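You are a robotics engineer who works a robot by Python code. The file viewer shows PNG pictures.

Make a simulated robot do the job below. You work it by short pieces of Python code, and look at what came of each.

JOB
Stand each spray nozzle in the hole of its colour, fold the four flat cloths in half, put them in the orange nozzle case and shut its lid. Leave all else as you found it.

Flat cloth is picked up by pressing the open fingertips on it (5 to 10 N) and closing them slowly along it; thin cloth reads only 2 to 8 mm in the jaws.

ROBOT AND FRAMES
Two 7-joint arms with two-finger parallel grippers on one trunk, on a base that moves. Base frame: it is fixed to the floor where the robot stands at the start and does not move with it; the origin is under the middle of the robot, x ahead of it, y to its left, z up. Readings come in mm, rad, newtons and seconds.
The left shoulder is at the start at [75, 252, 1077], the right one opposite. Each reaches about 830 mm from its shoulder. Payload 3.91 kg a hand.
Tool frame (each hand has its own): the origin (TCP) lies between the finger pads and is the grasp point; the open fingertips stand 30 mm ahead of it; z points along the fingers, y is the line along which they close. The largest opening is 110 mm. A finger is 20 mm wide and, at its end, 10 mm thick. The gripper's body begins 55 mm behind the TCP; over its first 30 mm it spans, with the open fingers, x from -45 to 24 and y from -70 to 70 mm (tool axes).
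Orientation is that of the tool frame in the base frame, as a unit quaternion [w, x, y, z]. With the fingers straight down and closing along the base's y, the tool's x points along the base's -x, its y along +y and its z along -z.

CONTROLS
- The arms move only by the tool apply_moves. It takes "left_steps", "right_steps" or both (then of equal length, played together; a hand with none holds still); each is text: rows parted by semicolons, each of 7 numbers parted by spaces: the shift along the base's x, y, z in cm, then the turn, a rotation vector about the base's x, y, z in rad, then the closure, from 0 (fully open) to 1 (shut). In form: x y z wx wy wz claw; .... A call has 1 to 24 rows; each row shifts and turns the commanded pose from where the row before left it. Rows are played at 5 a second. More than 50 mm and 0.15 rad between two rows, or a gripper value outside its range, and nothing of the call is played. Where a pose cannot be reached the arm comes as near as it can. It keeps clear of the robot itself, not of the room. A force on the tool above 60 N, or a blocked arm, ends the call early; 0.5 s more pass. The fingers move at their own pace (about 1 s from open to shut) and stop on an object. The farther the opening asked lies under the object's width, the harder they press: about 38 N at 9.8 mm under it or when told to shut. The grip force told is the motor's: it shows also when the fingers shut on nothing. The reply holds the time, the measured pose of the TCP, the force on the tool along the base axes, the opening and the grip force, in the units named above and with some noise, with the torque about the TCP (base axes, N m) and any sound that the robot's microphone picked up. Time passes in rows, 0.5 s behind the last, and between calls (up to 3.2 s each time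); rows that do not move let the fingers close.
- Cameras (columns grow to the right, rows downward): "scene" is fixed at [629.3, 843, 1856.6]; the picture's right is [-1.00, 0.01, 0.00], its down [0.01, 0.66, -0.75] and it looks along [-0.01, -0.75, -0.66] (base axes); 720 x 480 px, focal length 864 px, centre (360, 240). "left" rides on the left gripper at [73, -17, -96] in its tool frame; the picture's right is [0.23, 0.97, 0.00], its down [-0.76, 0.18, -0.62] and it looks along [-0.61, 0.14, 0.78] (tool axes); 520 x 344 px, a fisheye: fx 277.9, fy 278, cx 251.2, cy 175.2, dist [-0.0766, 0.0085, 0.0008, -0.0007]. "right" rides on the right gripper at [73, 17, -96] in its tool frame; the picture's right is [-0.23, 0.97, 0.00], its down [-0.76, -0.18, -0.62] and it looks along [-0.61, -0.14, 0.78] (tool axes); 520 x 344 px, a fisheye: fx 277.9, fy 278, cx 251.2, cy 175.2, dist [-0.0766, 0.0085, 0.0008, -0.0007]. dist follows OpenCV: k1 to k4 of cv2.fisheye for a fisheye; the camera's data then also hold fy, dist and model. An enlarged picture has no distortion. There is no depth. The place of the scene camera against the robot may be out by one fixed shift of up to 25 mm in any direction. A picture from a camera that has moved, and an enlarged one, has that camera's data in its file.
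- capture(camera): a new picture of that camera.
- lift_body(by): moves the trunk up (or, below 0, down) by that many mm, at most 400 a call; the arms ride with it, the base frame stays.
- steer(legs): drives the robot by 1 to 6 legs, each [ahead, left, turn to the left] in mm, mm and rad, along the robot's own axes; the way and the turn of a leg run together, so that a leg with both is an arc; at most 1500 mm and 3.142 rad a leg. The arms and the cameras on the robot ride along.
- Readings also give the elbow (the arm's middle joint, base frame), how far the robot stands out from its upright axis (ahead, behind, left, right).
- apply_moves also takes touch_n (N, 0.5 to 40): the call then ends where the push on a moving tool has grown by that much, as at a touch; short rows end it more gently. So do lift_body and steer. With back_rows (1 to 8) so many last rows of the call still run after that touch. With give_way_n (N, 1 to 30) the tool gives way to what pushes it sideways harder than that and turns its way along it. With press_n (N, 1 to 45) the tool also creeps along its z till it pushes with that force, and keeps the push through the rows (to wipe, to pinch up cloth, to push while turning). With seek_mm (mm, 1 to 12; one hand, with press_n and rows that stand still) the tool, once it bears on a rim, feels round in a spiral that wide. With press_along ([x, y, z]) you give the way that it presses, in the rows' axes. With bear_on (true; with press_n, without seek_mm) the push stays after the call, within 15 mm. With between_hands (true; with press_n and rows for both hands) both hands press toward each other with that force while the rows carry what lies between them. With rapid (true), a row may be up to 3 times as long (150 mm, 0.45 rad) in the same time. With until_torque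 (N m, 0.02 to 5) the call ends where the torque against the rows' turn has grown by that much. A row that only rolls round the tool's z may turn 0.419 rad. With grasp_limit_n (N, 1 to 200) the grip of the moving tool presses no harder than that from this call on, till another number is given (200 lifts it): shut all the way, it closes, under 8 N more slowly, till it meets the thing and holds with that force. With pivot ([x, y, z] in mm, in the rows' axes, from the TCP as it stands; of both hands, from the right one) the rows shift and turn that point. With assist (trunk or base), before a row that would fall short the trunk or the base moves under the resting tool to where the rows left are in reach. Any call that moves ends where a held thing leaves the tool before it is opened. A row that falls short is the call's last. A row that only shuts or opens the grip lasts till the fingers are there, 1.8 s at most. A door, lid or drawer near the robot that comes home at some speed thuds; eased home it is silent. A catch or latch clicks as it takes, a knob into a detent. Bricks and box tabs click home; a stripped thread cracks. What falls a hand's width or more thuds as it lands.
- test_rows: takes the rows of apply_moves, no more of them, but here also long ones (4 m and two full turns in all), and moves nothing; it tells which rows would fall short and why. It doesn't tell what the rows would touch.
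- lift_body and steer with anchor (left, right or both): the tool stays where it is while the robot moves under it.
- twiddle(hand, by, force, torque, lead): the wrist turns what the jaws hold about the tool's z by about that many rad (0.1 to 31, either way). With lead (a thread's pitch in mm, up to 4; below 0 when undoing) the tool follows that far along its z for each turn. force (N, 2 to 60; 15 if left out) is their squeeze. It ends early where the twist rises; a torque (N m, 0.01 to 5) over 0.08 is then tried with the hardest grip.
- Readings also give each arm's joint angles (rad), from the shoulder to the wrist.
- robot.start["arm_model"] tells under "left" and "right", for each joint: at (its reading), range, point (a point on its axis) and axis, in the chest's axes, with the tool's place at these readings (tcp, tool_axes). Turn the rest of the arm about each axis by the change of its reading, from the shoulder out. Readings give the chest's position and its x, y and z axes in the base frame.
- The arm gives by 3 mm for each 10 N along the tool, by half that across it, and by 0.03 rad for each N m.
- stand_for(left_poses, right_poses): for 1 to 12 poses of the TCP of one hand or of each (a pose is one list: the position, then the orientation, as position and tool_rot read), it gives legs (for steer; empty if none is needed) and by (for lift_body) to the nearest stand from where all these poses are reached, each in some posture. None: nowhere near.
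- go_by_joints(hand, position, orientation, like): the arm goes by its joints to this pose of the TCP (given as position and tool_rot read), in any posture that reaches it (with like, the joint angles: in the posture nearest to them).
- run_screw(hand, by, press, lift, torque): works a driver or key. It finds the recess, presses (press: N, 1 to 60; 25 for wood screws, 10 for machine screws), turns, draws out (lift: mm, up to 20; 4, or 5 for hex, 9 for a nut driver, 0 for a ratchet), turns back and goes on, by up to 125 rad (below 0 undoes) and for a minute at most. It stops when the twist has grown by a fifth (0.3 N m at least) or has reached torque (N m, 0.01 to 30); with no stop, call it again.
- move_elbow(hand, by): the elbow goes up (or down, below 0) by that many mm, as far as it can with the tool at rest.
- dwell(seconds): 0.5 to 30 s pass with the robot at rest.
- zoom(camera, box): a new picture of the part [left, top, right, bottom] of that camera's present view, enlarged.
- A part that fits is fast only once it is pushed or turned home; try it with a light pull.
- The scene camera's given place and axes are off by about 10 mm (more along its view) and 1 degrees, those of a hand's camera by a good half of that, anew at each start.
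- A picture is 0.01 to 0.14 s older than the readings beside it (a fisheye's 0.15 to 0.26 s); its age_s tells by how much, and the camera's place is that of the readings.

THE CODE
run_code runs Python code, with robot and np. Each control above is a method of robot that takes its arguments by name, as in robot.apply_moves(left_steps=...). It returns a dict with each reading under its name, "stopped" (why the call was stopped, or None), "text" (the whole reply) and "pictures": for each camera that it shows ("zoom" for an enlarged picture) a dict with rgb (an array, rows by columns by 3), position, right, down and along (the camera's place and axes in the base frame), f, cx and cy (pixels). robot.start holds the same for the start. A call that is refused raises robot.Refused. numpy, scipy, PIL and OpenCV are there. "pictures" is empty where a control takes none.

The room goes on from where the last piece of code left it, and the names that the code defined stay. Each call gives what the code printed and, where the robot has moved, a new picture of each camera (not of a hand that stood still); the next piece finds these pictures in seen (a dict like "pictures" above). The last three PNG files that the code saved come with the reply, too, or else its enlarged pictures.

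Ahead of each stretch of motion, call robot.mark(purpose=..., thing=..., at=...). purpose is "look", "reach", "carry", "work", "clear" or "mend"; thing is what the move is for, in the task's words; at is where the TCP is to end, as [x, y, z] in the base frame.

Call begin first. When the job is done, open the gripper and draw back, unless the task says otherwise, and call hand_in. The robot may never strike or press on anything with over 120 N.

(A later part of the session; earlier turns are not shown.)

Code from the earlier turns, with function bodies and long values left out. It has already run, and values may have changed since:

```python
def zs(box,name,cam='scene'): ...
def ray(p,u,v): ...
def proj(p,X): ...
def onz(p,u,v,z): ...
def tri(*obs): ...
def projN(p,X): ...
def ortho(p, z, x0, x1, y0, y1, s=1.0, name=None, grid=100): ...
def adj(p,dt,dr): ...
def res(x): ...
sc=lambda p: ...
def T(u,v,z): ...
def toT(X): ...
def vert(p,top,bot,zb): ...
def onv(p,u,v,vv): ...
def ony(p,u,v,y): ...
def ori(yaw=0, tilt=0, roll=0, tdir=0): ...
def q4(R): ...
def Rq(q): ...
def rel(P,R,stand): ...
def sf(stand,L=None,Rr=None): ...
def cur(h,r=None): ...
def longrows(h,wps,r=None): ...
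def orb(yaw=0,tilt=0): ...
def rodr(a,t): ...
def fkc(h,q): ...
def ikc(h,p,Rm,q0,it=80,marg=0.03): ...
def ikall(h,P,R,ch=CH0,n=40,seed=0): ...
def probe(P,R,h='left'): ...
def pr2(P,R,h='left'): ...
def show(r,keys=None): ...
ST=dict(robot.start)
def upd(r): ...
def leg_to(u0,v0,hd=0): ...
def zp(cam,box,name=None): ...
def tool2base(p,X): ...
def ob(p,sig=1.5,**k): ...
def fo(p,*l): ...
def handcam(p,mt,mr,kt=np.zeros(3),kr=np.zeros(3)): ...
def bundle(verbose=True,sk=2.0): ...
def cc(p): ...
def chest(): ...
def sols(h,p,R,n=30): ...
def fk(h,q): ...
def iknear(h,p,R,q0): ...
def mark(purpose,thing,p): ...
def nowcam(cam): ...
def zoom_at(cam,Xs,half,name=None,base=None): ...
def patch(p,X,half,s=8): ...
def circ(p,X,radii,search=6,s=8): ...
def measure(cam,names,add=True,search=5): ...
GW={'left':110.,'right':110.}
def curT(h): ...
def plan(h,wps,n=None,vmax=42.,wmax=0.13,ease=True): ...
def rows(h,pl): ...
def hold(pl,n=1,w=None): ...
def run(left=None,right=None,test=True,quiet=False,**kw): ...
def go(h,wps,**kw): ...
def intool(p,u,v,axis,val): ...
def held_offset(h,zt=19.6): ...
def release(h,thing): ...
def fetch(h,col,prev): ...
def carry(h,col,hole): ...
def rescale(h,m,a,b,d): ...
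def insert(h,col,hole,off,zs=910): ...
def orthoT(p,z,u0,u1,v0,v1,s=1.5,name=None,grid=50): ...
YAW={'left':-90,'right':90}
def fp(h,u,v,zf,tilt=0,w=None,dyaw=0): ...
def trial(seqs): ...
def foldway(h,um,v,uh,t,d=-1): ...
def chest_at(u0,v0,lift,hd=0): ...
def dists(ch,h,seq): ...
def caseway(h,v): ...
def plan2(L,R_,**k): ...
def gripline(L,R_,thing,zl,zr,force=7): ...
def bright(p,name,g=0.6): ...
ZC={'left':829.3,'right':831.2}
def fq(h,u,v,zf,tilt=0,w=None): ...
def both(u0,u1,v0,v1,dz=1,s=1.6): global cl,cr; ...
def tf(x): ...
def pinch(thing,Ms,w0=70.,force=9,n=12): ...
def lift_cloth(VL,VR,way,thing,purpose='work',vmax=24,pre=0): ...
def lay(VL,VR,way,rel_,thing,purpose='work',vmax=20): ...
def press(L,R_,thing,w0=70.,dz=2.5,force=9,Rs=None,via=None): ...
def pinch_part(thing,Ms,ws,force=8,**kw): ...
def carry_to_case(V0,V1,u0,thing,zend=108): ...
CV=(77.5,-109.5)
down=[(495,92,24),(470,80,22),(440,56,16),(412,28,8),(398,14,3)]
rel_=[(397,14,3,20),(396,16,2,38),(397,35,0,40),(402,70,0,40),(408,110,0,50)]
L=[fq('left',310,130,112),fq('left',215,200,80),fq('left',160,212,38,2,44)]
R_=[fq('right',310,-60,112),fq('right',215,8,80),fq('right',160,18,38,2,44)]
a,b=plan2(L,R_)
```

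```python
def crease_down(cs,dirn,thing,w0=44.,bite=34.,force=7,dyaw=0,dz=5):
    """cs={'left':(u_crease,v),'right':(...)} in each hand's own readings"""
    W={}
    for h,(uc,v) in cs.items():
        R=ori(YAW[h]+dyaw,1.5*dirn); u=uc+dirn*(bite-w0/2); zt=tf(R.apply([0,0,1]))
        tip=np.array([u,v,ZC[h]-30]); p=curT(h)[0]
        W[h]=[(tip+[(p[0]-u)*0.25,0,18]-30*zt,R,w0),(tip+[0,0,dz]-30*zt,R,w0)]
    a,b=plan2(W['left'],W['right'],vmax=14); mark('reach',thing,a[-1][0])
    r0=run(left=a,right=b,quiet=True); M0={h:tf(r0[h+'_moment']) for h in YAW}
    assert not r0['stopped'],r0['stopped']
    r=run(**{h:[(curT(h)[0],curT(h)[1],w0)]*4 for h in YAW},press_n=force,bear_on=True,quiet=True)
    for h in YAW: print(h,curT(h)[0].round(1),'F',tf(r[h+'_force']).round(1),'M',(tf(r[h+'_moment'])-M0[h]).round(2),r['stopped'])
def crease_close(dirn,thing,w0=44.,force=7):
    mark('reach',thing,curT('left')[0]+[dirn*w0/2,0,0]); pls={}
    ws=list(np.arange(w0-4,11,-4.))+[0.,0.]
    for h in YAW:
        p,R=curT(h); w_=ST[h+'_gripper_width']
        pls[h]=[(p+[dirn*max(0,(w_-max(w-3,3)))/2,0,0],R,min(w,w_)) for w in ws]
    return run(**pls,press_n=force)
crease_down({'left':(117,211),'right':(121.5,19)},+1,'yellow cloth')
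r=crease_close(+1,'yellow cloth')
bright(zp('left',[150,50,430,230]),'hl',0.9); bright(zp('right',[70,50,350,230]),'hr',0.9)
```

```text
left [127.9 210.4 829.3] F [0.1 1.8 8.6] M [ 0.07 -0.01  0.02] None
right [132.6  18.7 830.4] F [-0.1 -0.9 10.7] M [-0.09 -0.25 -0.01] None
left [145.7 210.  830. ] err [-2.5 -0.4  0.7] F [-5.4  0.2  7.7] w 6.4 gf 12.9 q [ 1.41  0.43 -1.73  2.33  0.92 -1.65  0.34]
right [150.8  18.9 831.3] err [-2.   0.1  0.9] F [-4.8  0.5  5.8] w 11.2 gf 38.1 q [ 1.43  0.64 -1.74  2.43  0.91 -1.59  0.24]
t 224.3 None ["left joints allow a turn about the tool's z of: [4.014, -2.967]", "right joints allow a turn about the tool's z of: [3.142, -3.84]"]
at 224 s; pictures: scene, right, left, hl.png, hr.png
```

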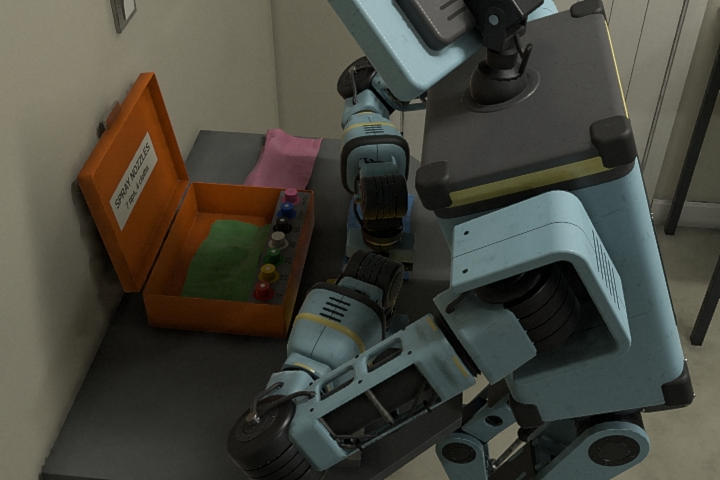

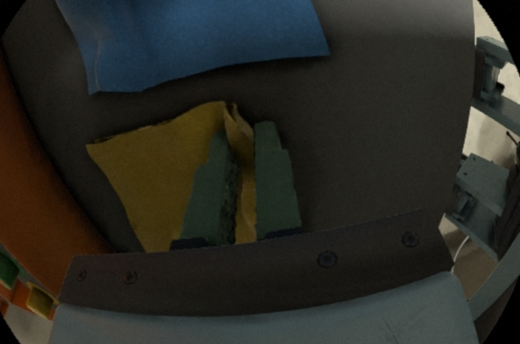

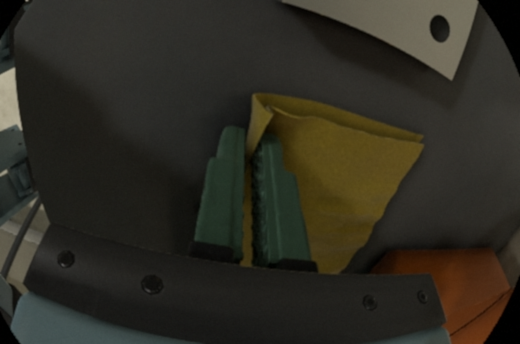

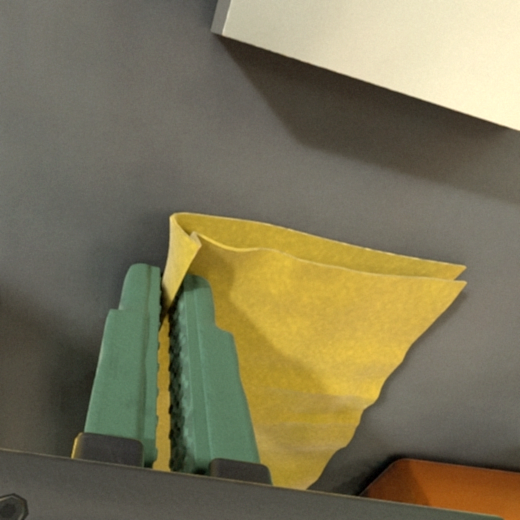

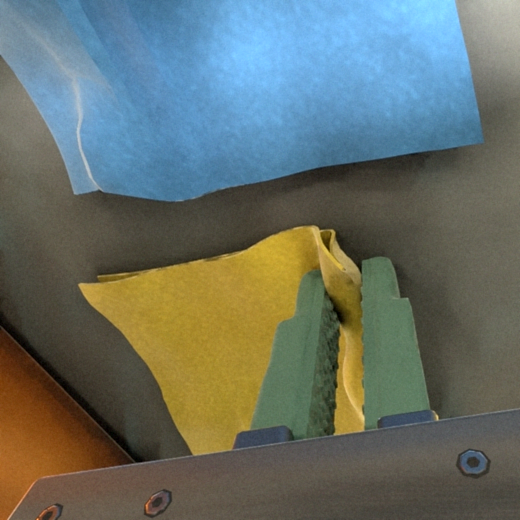

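```python
def ease(dirn=0):
    pls={h:[(curT(h)[0]+[-dirn*2,0,2.5],curT(h)[1],0.)]*3 for h in YAW}
    return run(**pls)
mark('carry','yellow cloth',(205,211,935))
r=ease(1)
VL,VR=209.5,19.5
r=lift_cloth(VL,VR,[(153,18,1),(165,55,1),(200,98,2),(232,122,3)],'yellow cloth','carry')
bright(zp('left',[100,0,420,230]),'hl',0.9); bright(zp('right',[100,0,420,230]),'hr',0.9)
```

```text
left [145.4 209.8 832.8] err [ 1.7 -0.2  0.3] F [-3.5 -0.4  7.4] w 3.2 gf 37.6 q [ 1.42  0.43 -1.73  2.34  0.93 -1.66  0.35]
right [150.2  19.4 833.6] err [ 1.3  0.5 -0.2] F [-1.8  0.3  6.5] w 8.0 gf 37.8 q [ 1.43  0.64 -1.74  2.44  0.91 -1.6   0.25]
t 225.2 None ["left joints allow a turn about the tool's z of: [4.014, -2.967]", "right joints allow a turn about the tool's z of: [3.142, -3.84]"]
left [230.1 210.  948.3] err [ 1.7  0.5 -2.5] F [ 0.4 -3.2  0.2] w 2.4 gf 38.6 q [ 1.71  0.46 -1.5   2.28  1.32 -1.7   0.23]
right [235.   19.2 950.7] err [ 1.6 -0.3 -2.3] F [-0.6  2.7 -0.4] w 2.8 gf 18.8 q [ 1.68  0.65 -1.45  2.36  1.33 -1.7   0.11]
t 227.5 None ["left joints allow a turn about the tool's z of: [3.316, -2.793]", "right joints allow a turn about the tool's z of: [2.967, -3.142]"]
at 228 s; pictures: scene, right, left, hl.png, hr.png
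```

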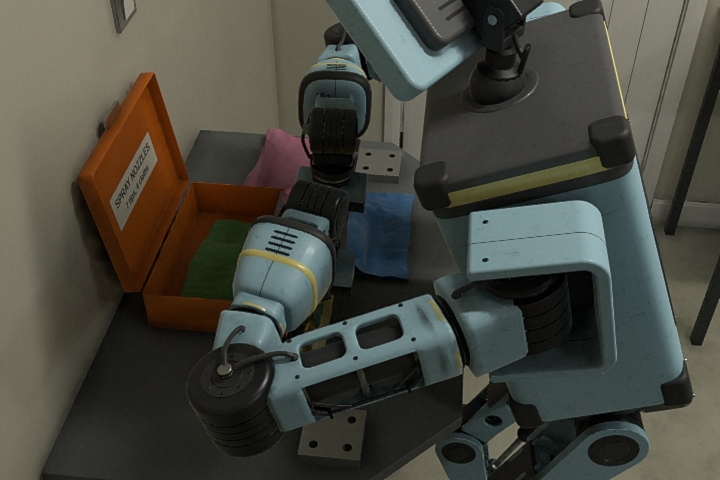

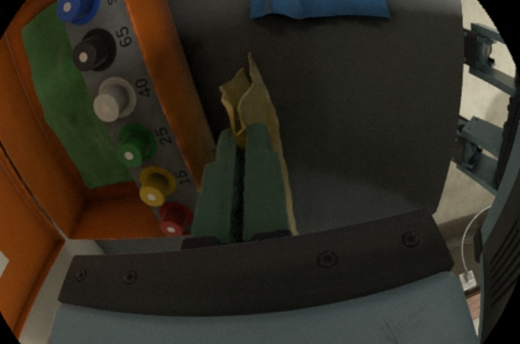

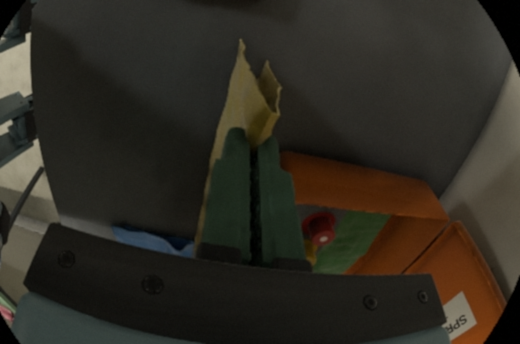

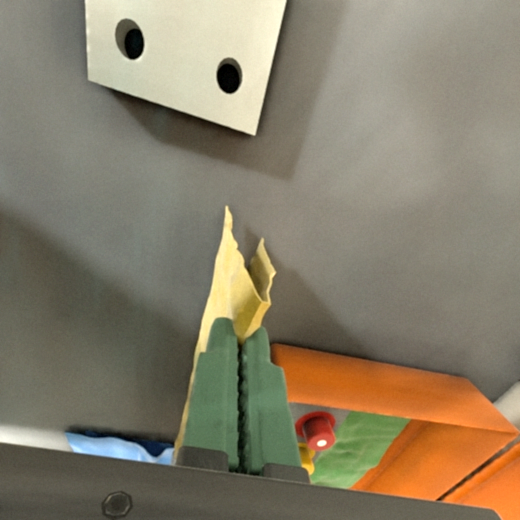

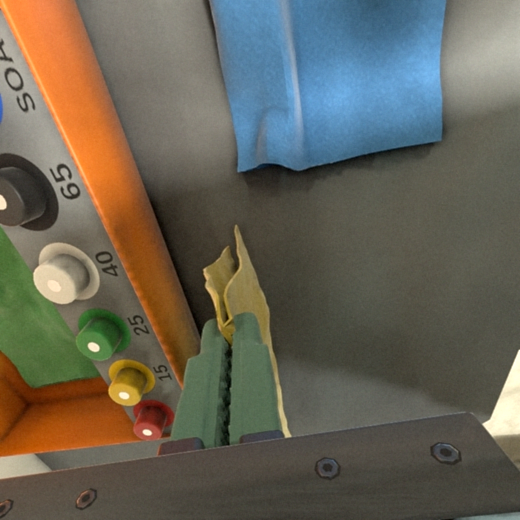

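```python
def carry_to_case(V0,V1,u0,thing,zend=132,ztop=218,first=None):
    GW['left']=GW['right']=0.
    W={}
    for i,h in enumerate(('left','right')):
        v0,v1=V0[i],V1[i]
        f=first or [(u0,0.04,190,4),((u0+450)/2,0.45,ztop,8),(452,0.92,ztop,13)]
        W[h]=[fq(h,u,v0+(v1-v0)*s,z,t) for u,s,z,t in f]+[fq(h,480,v1,zend+55,19),fq(h,505,v1,zend,24)]
    a,b=plan2(W['left'],W['right'],vmax=36)
    mark('carry',thing,a[-1][0]); return run(left=hold(a),right=hold(b))
CV=(75.5,-109.5)
r=carry_to_case((VL-2.5,VR+2.5),CV,255,'yellow cloth')
bright(zp('left',[100,0,420,230]),'hl',0.9); bright(zp('right',[100,0,420,230]),'hr',0.9); zz=zp('scene',[120,200,260,330]); bright(zz,'s',0.9)
```

```text
left [490.   75.9 957.6] err [-0.8  0.4 -0.6] F [0.2 0.6 0.3] w 2.4 gf 37.7 q [ 1.84 -0.03 -1.58  1.22  1.07 -1.4  -0.28]
right [ 495.6 -109.4  959.9] err [-0.2  0.1 -0.5] F [-0.7 -0.2  0.1] w 2.8 gf 18.1 q [ 1.69  0.8  -1.36  1.72  1.07 -1.36 -0.66]
t 231.2 None ["left joints allow a turn about the tool's z of: [2.793, -3.84]", "right joints allow a turn about the tool's z of: [4.887, -2.443]"]
at 232 s; pictures: scene, right, left, hl.png, hr.png, s.png
```

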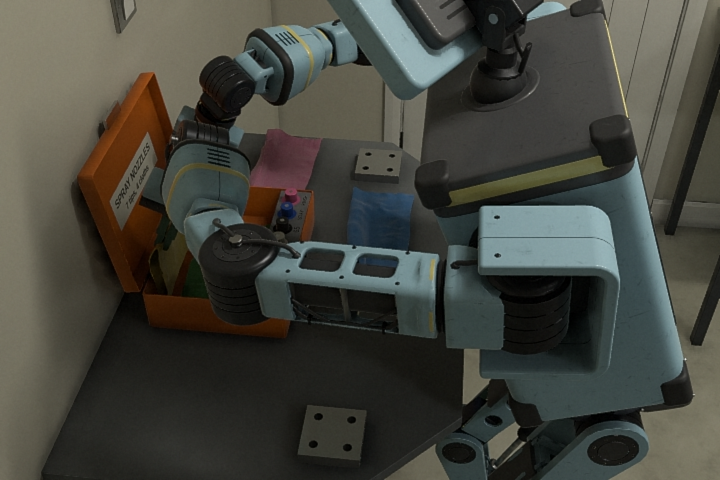

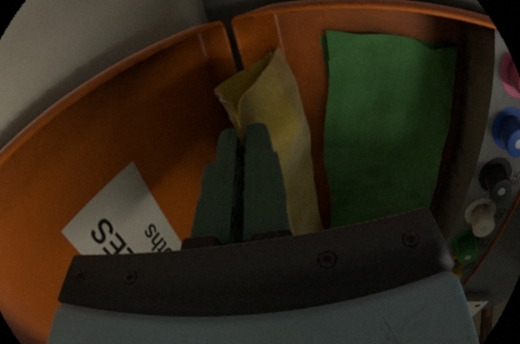

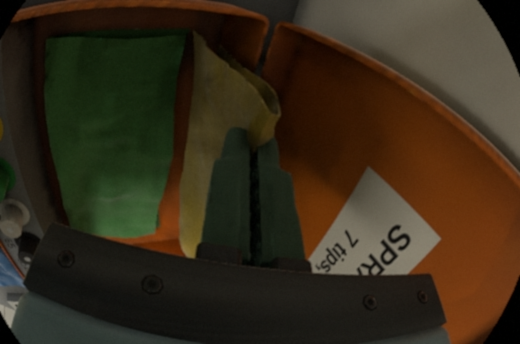

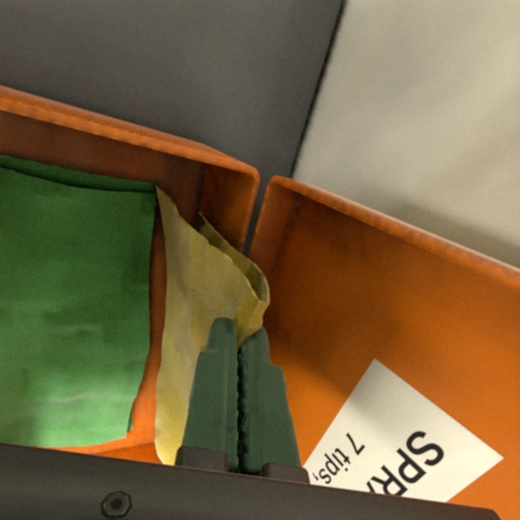

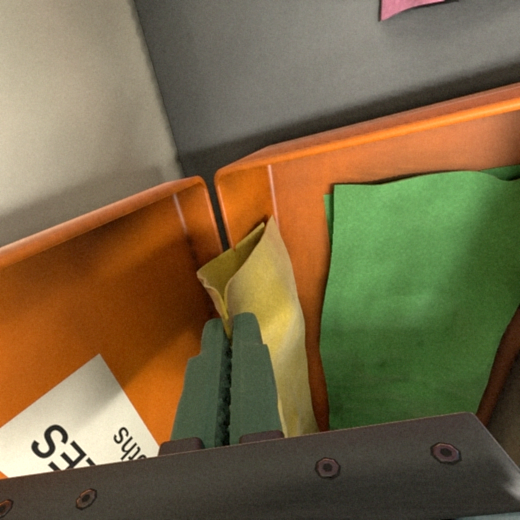

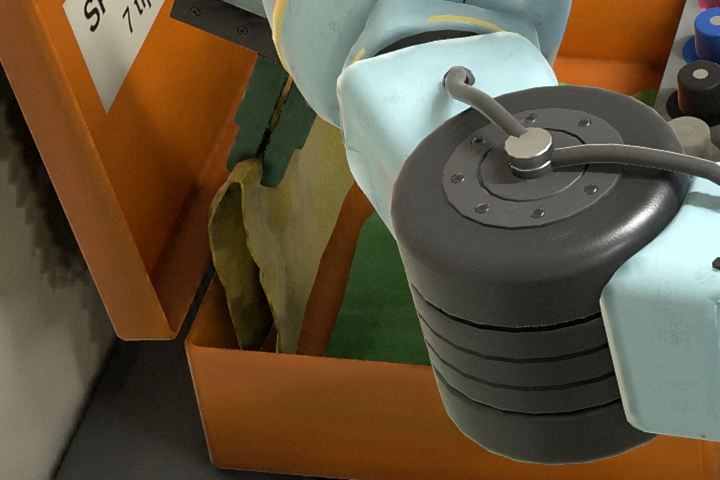

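```python
down=[(500,120,24),(488,105,23),(462,80,20),(430,50,13),(404,27,7),(392,17,3)]
rel_=[(391,17,3,18),(391,19,2,32),(392,38,0,34),(398,72,0,40),(404,112,0,44)]
r=lay(CV[0],CV[1],down,rel_,'yellow cloth','carry')
both(290,560,-190,160,8); bright(zp('scene',[110,150,330,345]),'s',0.9)
```

```text
left [388.9  75.3 846.7] err [ 0.5 -0.2  0.9] F [0.5 0.5 2.3] w 2.4 gf 38.3 q [ 1.64 -0.01 -1.6   1.27  1.23 -1.45 -0.26]
right [ 393.4 -109.7  850.1] err [-0.  -0.2  2.1] F [ 0.6 -0.2  3.9] w 2.8 gf 38.2 q [ 1.54  0.84 -1.44  1.78  1.22 -1.42 -0.62]
t 234.3 None ["left joints allow a turn about the tool's z of: [2.793, -3.665]", "right joints allow a turn about the tool's z of: [4.014, -2.443]"]
left [401.8  75.8 939.9] err [-0.2  0.3 -0.9] F [ 0.4  0.4 -0.2] w 44.0 gf 0.0 q [ 1.78 -0.01 -1.49  1.28  1.38 -1.59 -0.3 ]
right [ 406.1 -109.4  941.1] err [-0.9  0.1 -1.9] F [-0.5 -0.1  0. ] w 43.6 gf 0.0 q [ 1.69  0.83 -1.37  1.77  1.4  -1.61 -0.66]
t 235.9 None ["left joints allow a turn about the tool's z of: [2.618, -3.316]", "right joints allow a turn about the tool's z of: [3.665, -2.269]"]
at 236 s; pictures: scene, right, left, hl.png, o1.png, s.png
```

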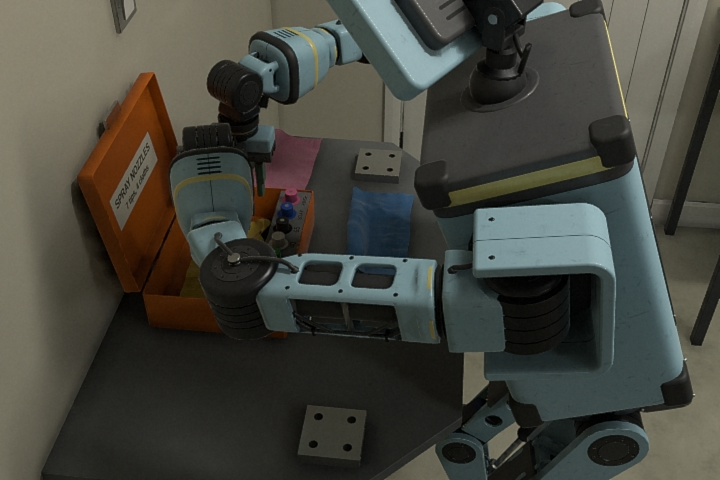

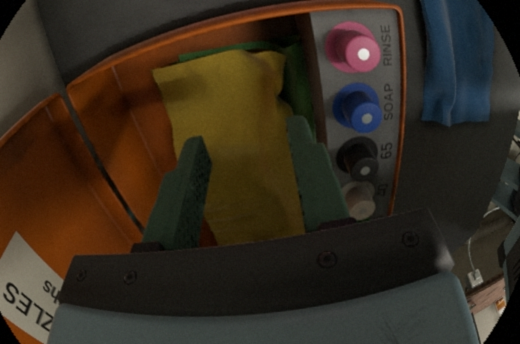

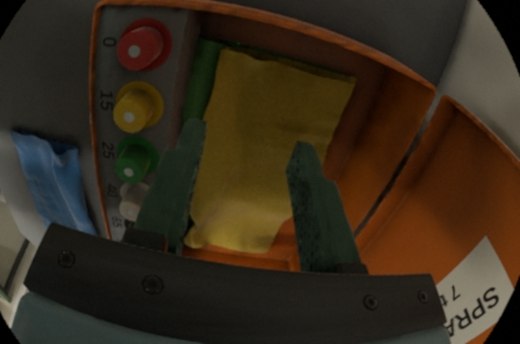

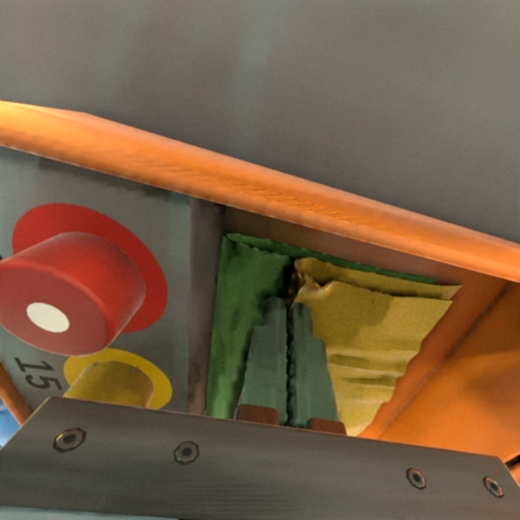

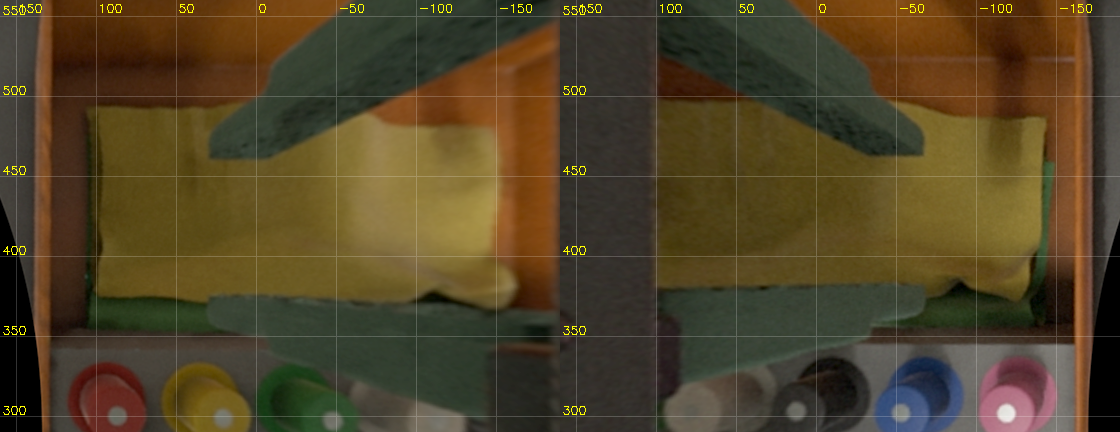

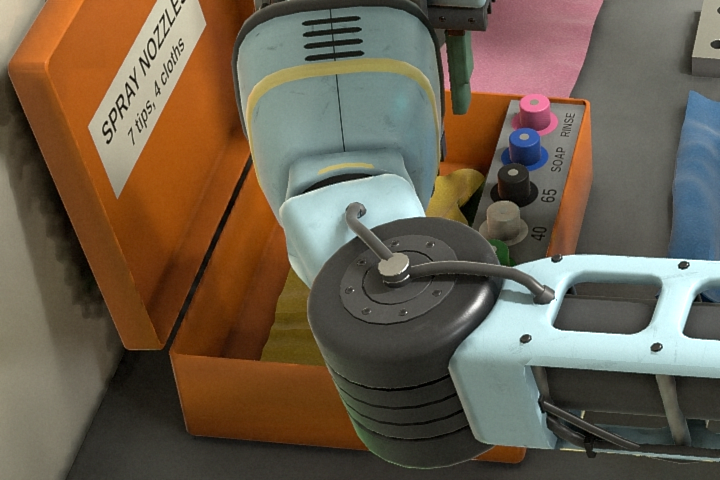

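```python
bright(zp('right',[130,20,330,200]),'hr',0.9)
mark('reach','pink cloth',(402,-228,940))
lg=leg_to(-95,-166); print(lg)
r=upd(robot.steer(legs=[lg])); show(r)
r=upd(robot.dwell(seconds=0.5))
both(270,520,-480,-170,2,1.7)
zr_=zp('right',[150,20,370,240]); bright(zr_,'hr2',0.9)
```

```text
[-0.454370423923599, -307.3252412049188, 0.00037365984045364953]
left T [ 402.8 -228.6  940. ] F [0.5, 0.2, -0.1] M [-0.02, 0.08, 0.01] w 44.0 gf 0.1 q [1.782, -0.01, -1.496, 1.278, 1.381, -1.593, -0.295]
right T [ 408.1 -413.6  941.3] F [-0.4, -0.1, -0.2] M [0.0, -0.03, -0.01] w 43.6 gf 0.0 q [1.693, 0.833, -1.374, 1.77, 1.401, -1.606, -0.658]
t 239.0 stopped None base [289.8, -393.0, -0.131] chest [321.1, -395.6, 1189.8]
at 239 s; pictures: scene, right, left, hr.png, o1.png, hr2.png
```

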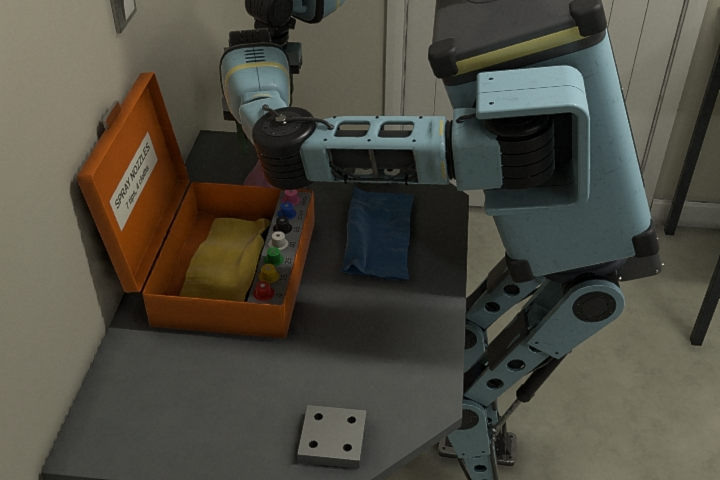

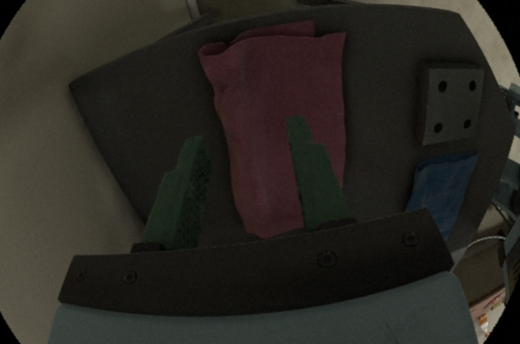

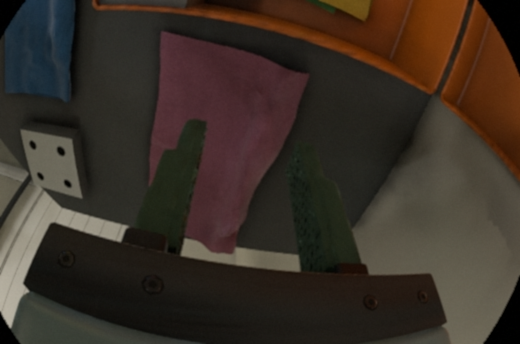

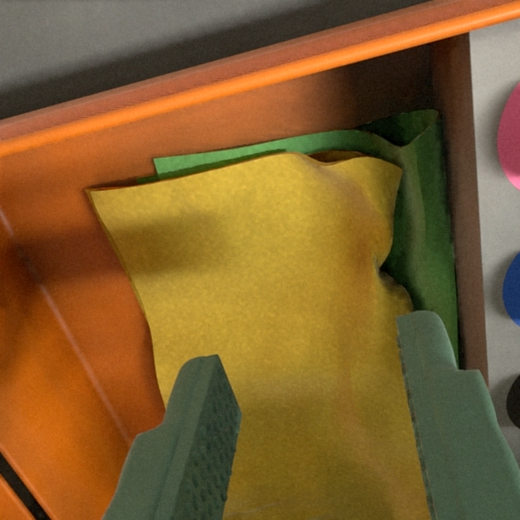

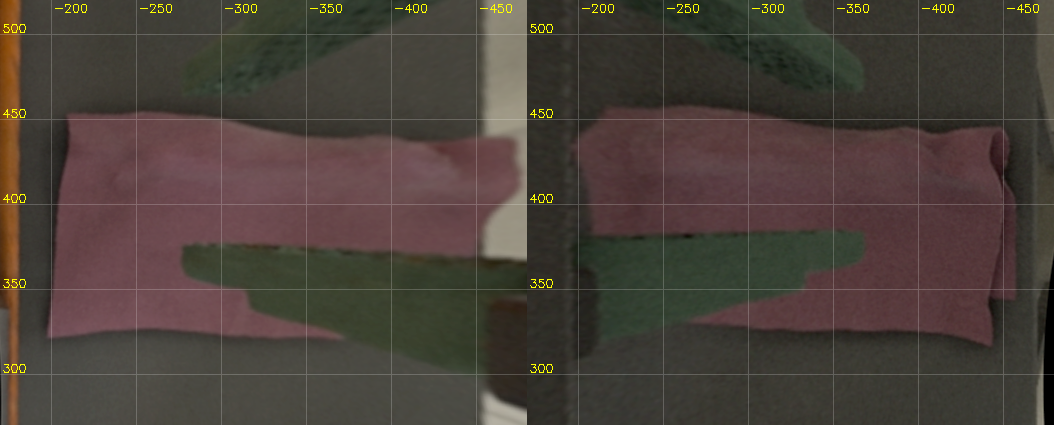

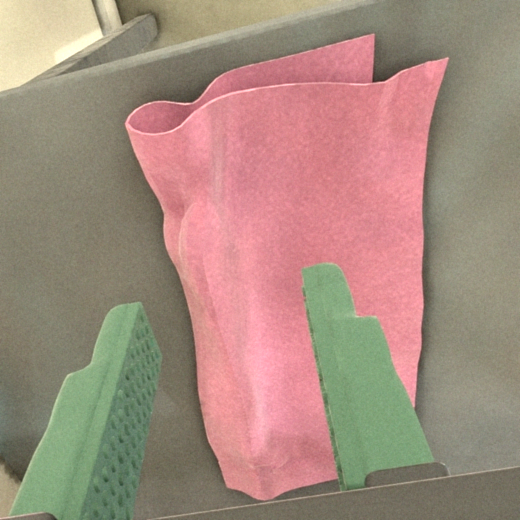

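```python
ZC.update(left=827.6,right=831.0)
def crease_down2(spec,dirn,thing,force=6,dz=5):
    """spec[h]=(u_centre,v,opening)"""
    W={}
    for h,(u,v,w0) in spec.items():
        R=ori(YAW[h],1.5*dirn); zt=tf(R.apply([0,0,1])); tip=np.array([u,v,ZC[h]-30]); p=curT(h)[0]
        W[h]=[(tip+[(p[0]-u)*0.1,0,30]-30*zt,R,w0),(tip+[0,0,dz]-30*zt,R,w0)]
    a,b=plan2(W['left'],W['right'],vmax=20); mark('reach',thing,a[-1][0])
    r0=run(left=a,right=b,quiet=True); M0={h:tf(r0[h+'_moment']) for h in YAW}
    assert not r0['stopped'],r0['stopped']
    r=run(**{h:[(curT(h)[0],curT(h)[1],spec[h][2])]*4 for h in YAW},press_n=force,bear_on=True,quiet=True)
    for h in YAW: print(h,curT(h)[0].round(1),'F',tf(r[h+'_force']).round(1),'M',(tf(r[h+'_moment'])-M0[h]).round(2),r['stopped'])
def crease_close2(shift,thing,force=6,n=9):
    mark('reach',thing,curT('left')[0]+[shift['left'],0,0]); pls={}
    for h in YAW:
        p,R=curT(h); w_=GW[h]; ws=list(np.linspace(w_,12,n)[1:])+[0.,0.]
        pls[h]=[(p+[shift[h]*min(1,(w_-max(w-3,3))/(w_-3)),0,0],R,float(w)) for w in ws]
    return run(**pls,press_n=force)
crease_down2({'left':(439,-235,44.),'right':(425,-419,56.)},-1,'pink cloth')
both(270,520,-480,-170,2,1.7); bright(zp('right',[120,40,420,230]),'hr',0.9)
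```

```text
left [ 439.8 -235.4  827.2] F [0.8 0.6 8.6] M [ 0.11  0.22 -0.02] None
right [ 425.9 -418.8  830.6] F [ 1.1 -1.   7.9] M [-0.07  0.08  0.02] None
at 243 s; pictures: scene, right, left, o1.png, hr.png
```

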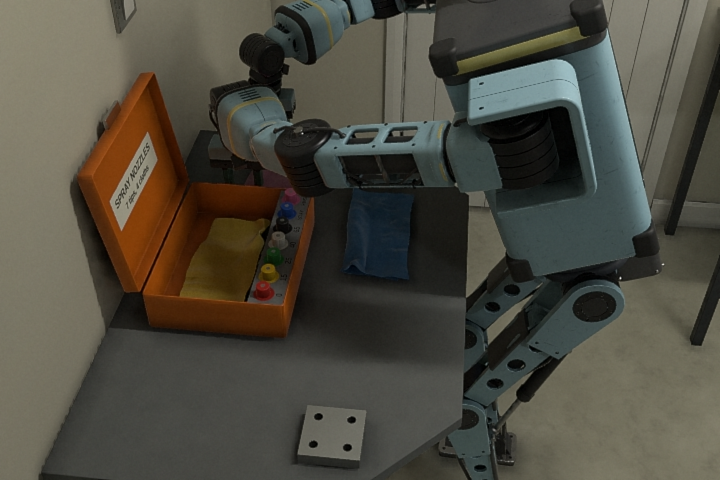

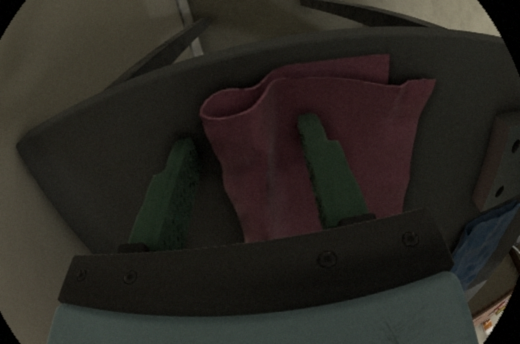

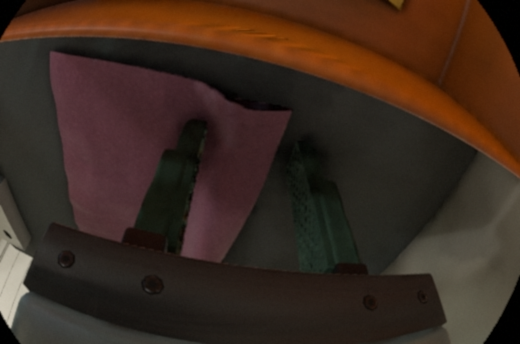

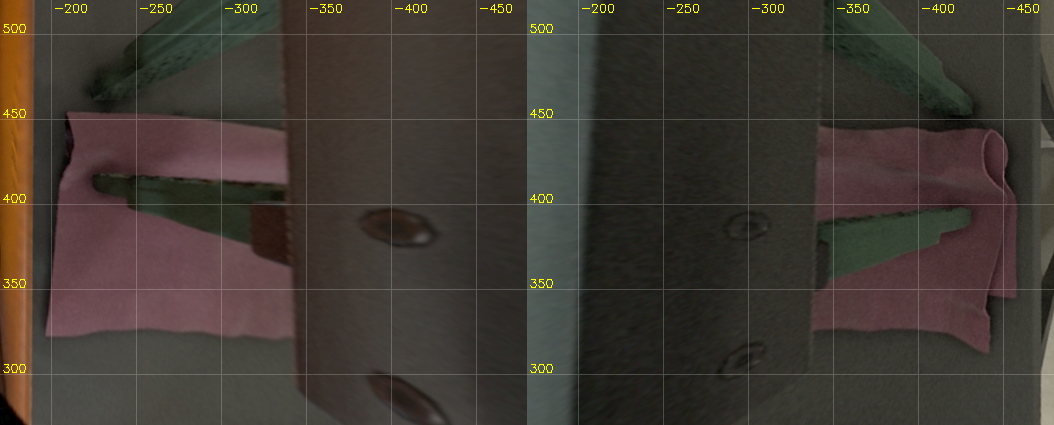

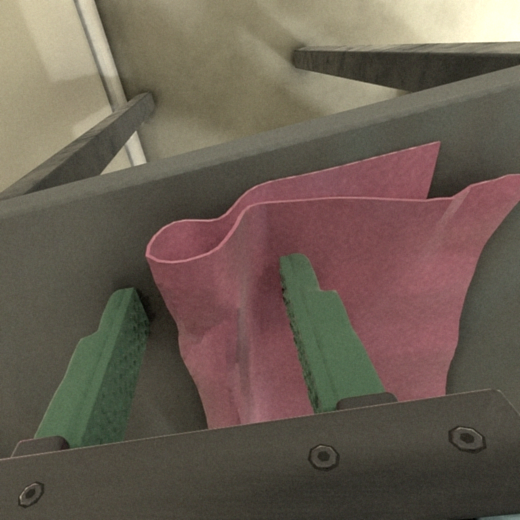

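```python
r=crease_close2({'left':-13.,'right':-2.},'pink cloth')
both(270,520,-480,-170,2,1.7); bright(zp('right',[150,40,450,230]),'hr',0.9); bright(zp('left',[40,30,340,230]),'hl',0.9)
```

```text
left [ 426.7 -235.7  827.7] err [-0.2 -0.3  0.5] F [ 2.3 -1.2  5.5] w 4.8 gf 4.4 q [ 1.61 -0.13 -1.55  0.93  1.28 -1.43 -0.49]
right [ 424.9 -417.7  832. ] err [0.9 1.1 1.4] F [0.9 1.7 6.1] w 3.2 gf 38.0 q [ 1.52  0.75 -1.42  1.56  1.28 -1.43 -0.76]
t 245.3 None ["left joints allow a turn about the tool's z of: [2.443, -3.665]", "right joints allow a turn about the tool's z of: [3.84, -2.269]"]
at 245 s; pictures: scene, right, left, o1.png, hr.png, hl.png
```

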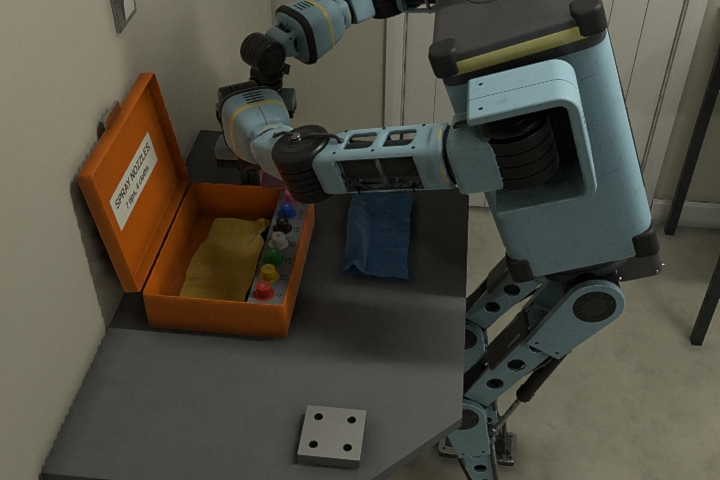

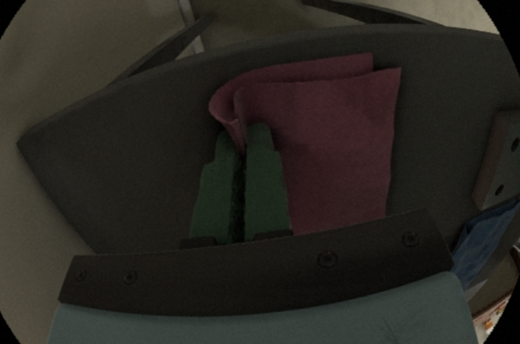

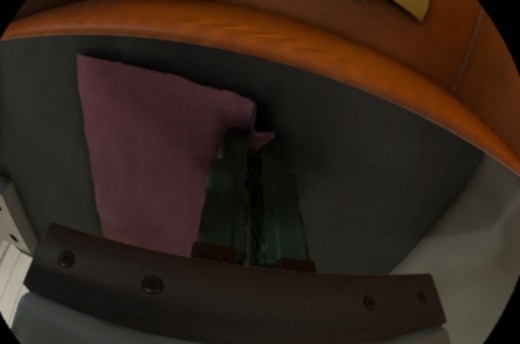

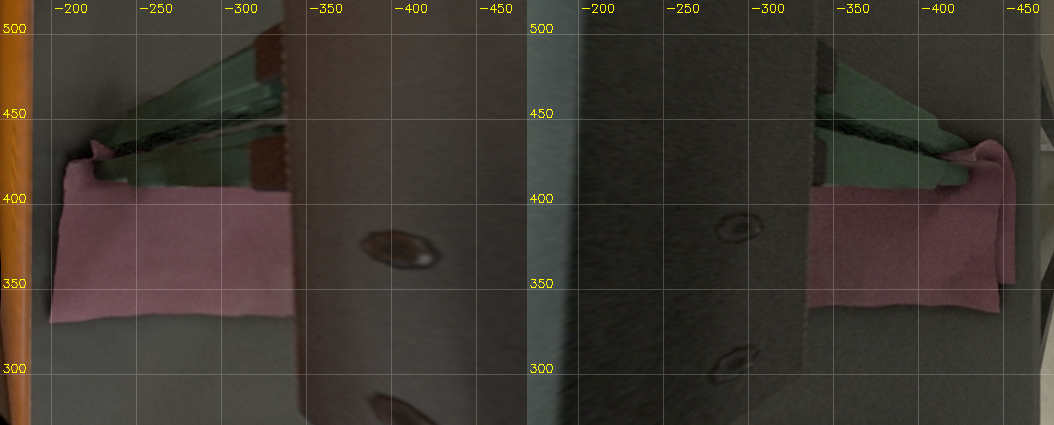

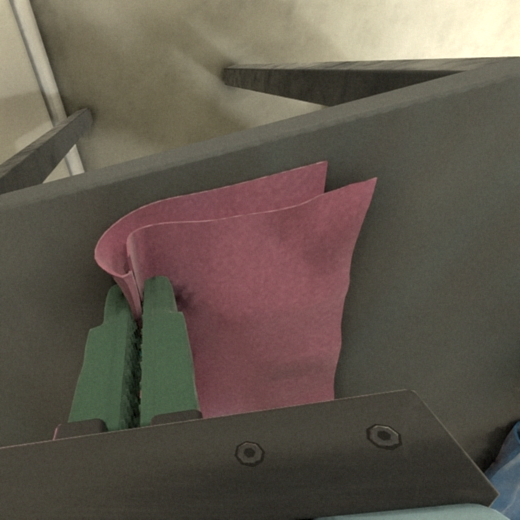

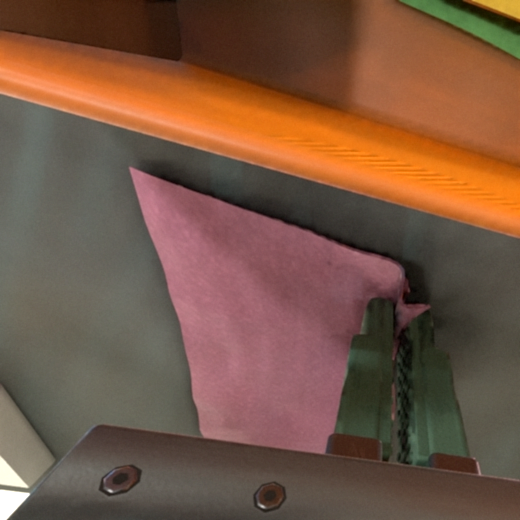

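```python
mark('carry','pink cloth',(425,-236,950))
r=ease(0)
assert r['left_gripper_width']<4.5 or r['left_finger_force']>15
VL,VR=-237.,-416.5
r=lift_cloth(VL,VR,[(424,20,-1),(420,60,0),(416,100,1),(420,130,3)],'pink cloth','carry')
bright(zp('left',[100,0,420,230]),'hl',0.9); bright(zp('right',[100,0,420,230]),'hr',0.9); bright(zp('scene',[190,90,330,200]),'s',0.8)
```

```text
left [ 426.6 -235.5  828. ] err [-0.   0.2 -2.2] F [ 1.1 -2.2  2.1] w 4.8 gf 4.3 q [ 1.61 -0.13 -1.55  0.93  1.28 -1.43 -0.49]
right [ 424.7 -418.   832.4] err [-0.2 -0.2 -2.1] F [1.3 2.1 2.4] w 3.2 gf 37.7 q [ 1.52  0.75 -1.42  1.56  1.28 -1.44 -0.76]
t 246.0 None ["left joints allow a turn about the tool's z of: [2.443, -3.665]", "right joints allow a turn about the tool's z of: [3.84, -2.269]"]
Traceback (most recent call last):
  File "code86", line 4, in <module>
    assert r['left_gripper_width']<4.5 or r['left_finger_force']>15
           ^^^^^^^^^^^^^^^^^^^^^^^^^^^^^^^^^^^^^^^^^^^^^^^^^^^^^^^^
AssertionError
at 246 s; pictures: scene
```

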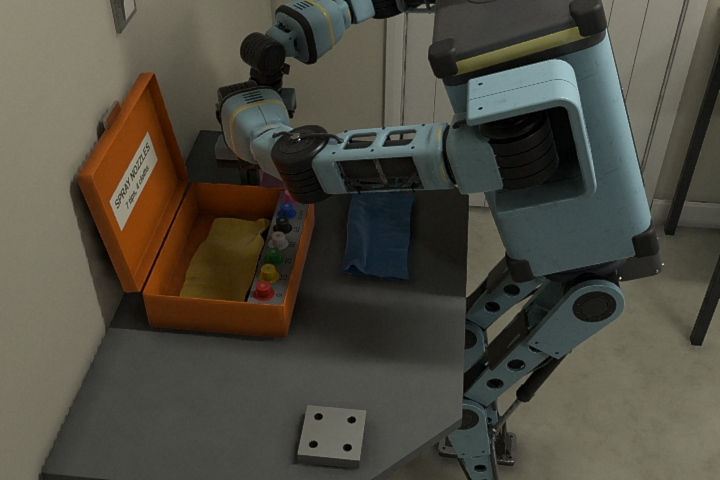

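```python
r=run(left=[(curT('left')[0]+[0,-2,4],curT('left')[1],0.)]*3,right=[(curT('right')[0]+[0,2,4],curT('right')[1],0.)]*3)
bright(zp('left',[190,80,320,200]),'hl',0.8)
```

```text
left [ 426.3 -236.5  830.9] err [-0.4  1.  -1.1] F [ 0.4 -0.4  0. ] w 4.8 gf 4.1 q [ 1.61 -0.13 -1.55  0.94  1.28 -1.44 -0.49]
right [ 423.7 -417.1  835.4] err [-1.  -1.1 -1. ] F [-0.2  0.2  0.3] w 3.2 gf 37.9 q [ 1.53  0.75 -1.42  1.57  1.28 -1.45 -0.75]
t 246.8 None ["left joints allow a turn about the tool's z of: [2.443, -3.665]", "right joints allow a turn about the tool's z of: [3.84, -2.269]"]
at 247 s; pictures: scene, right, hl.png
```

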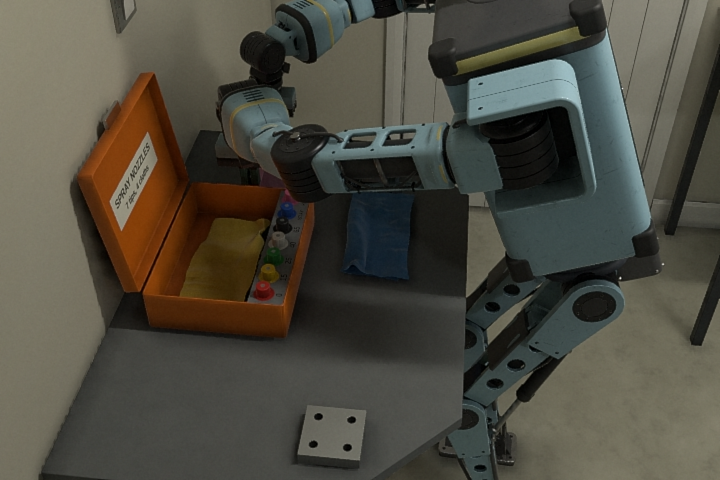

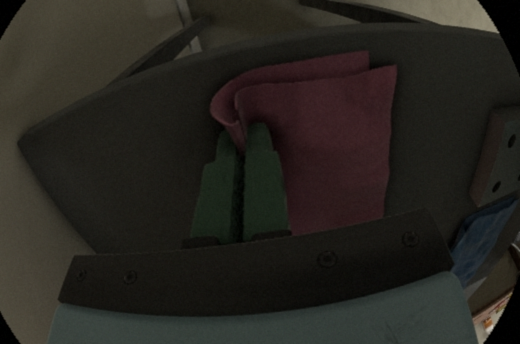

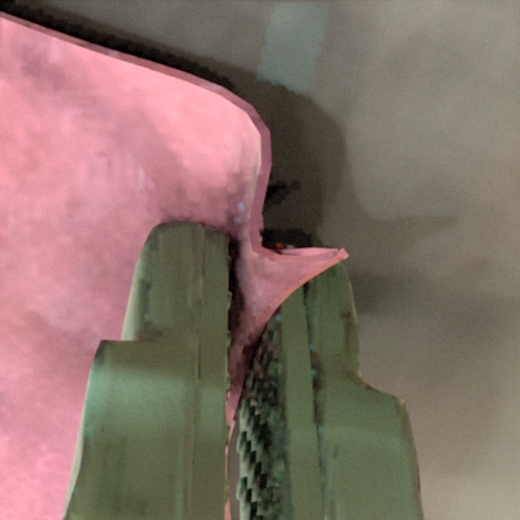

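```python
VL,VR=-237.,-416.5
r=lift_cloth(VL,VR,[(424,20,-1),(420,60,0),(416,100,1),(420,130,3)],'pink cloth','carry')
bright(zp('left',[100,0,420,230]),'hl',0.9); bright(zp('right',[100,0,420,230]),'hr',0.9); bright(zp('scene',[190,90,330,200]),'s',0.8)
```

```text
left [ 416.3 -237.4  957.4] err [-0.1 -0.4 -0.2] F [ 0.3 -0.3 -0.4] w 3.6 gf 38.2 q [ 1.79 -0.05 -1.45  1.22  1.33 -1.62 -0.32]
right [ 421.4 -416.1  960.8] err [-0.   0.4 -0.2] F [-0.6  0.5 -0.4] w 3.2 gf 37.7 q [ 1.7   0.83 -1.33  1.76  1.37 -1.62 -0.67]
t 248.7 None ["left joints allow a turn about the tool's z of: [2.618, -3.491]", "right joints allow a turn about the tool's z of: [3.665, -2.269]"]
at 249 s; pictures: scene, right, left, hl.png, hr.png, s.png
```

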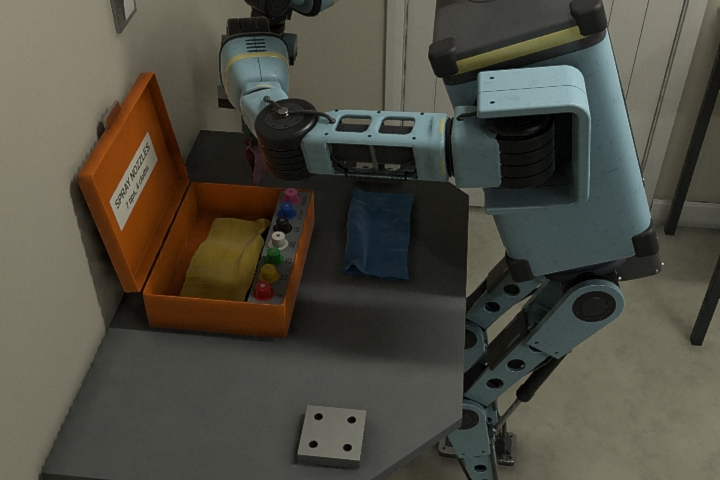

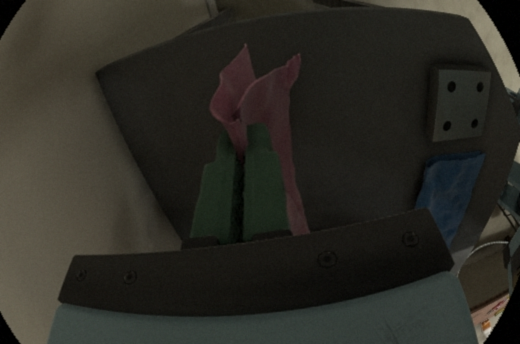

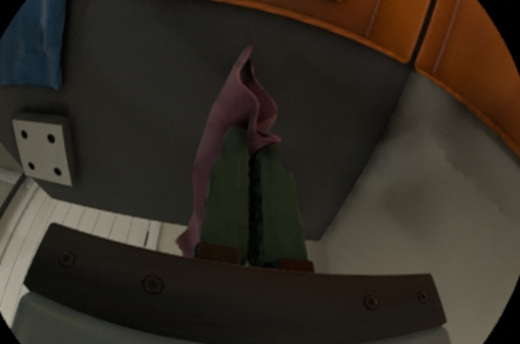

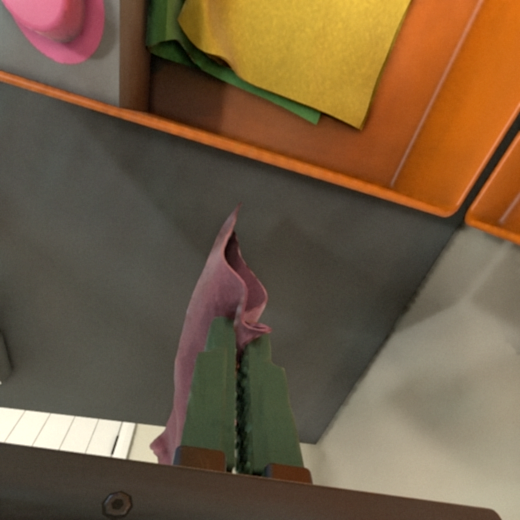

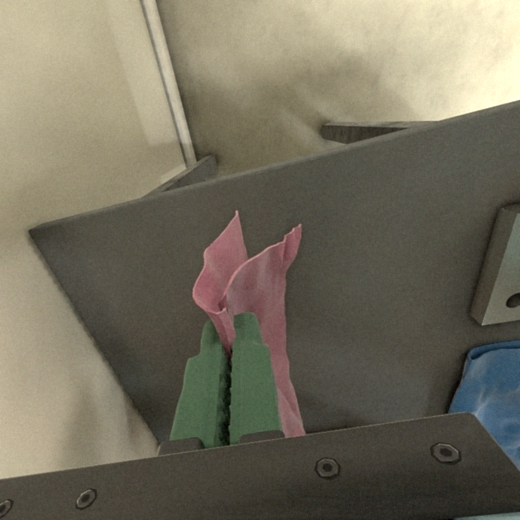

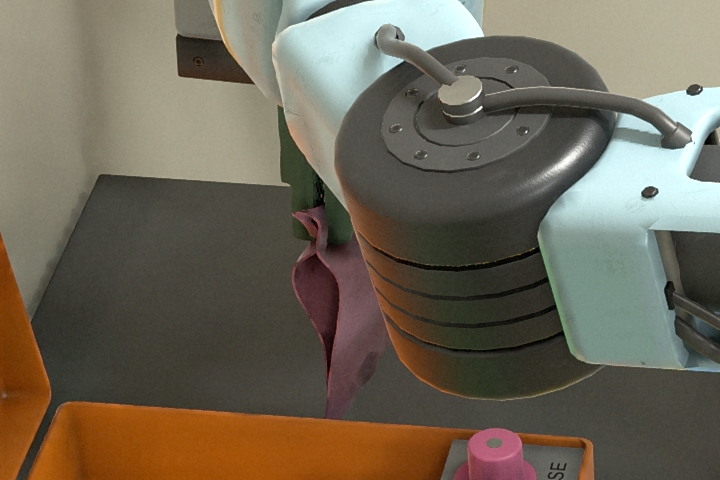

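```python
CV=(74.,-105.5)
r=carry_to_case((VL,VR),CV,425,'pink cloth',zend=128,ztop=208,first=[(425,0.04,188,5),(438,0.35,206,9),(452,0.9,206,13)])
bright(zp('left',[100,0,420,230]),'hl',0.9); bright(zp('right',[100,0,420,230]),'hr',0.9); zz=zp('scene',[120,150,300,330]); bright(zz,'s',0.9)
```

```text
left [490.8  73.5 953.3] err [ 0.  -0.5  0.3] F [ 0.4 -0.1 -0.2] w 3.6 gf 38.2 q [ 1.7   0.78 -1.4   1.73  1.05 -1.35 -0.6 ]
right [ 495.6 -105.5  956.2] err [-0.2  0.  -0.2] F [-0.5  0.6  0.2] w 3.2 gf 38.1 q [ 1.8   0.01 -1.51  1.24  1.   -1.44 -0.31]
t 252.8 None ["left joints allow a turn about the tool's z of: [2.443, -4.712]", "right joints allow a turn about the tool's z of: [3.84, -2.793]"]
at 253 s; pictures: scene, right, left, hl.png, hr.png, s.png
```

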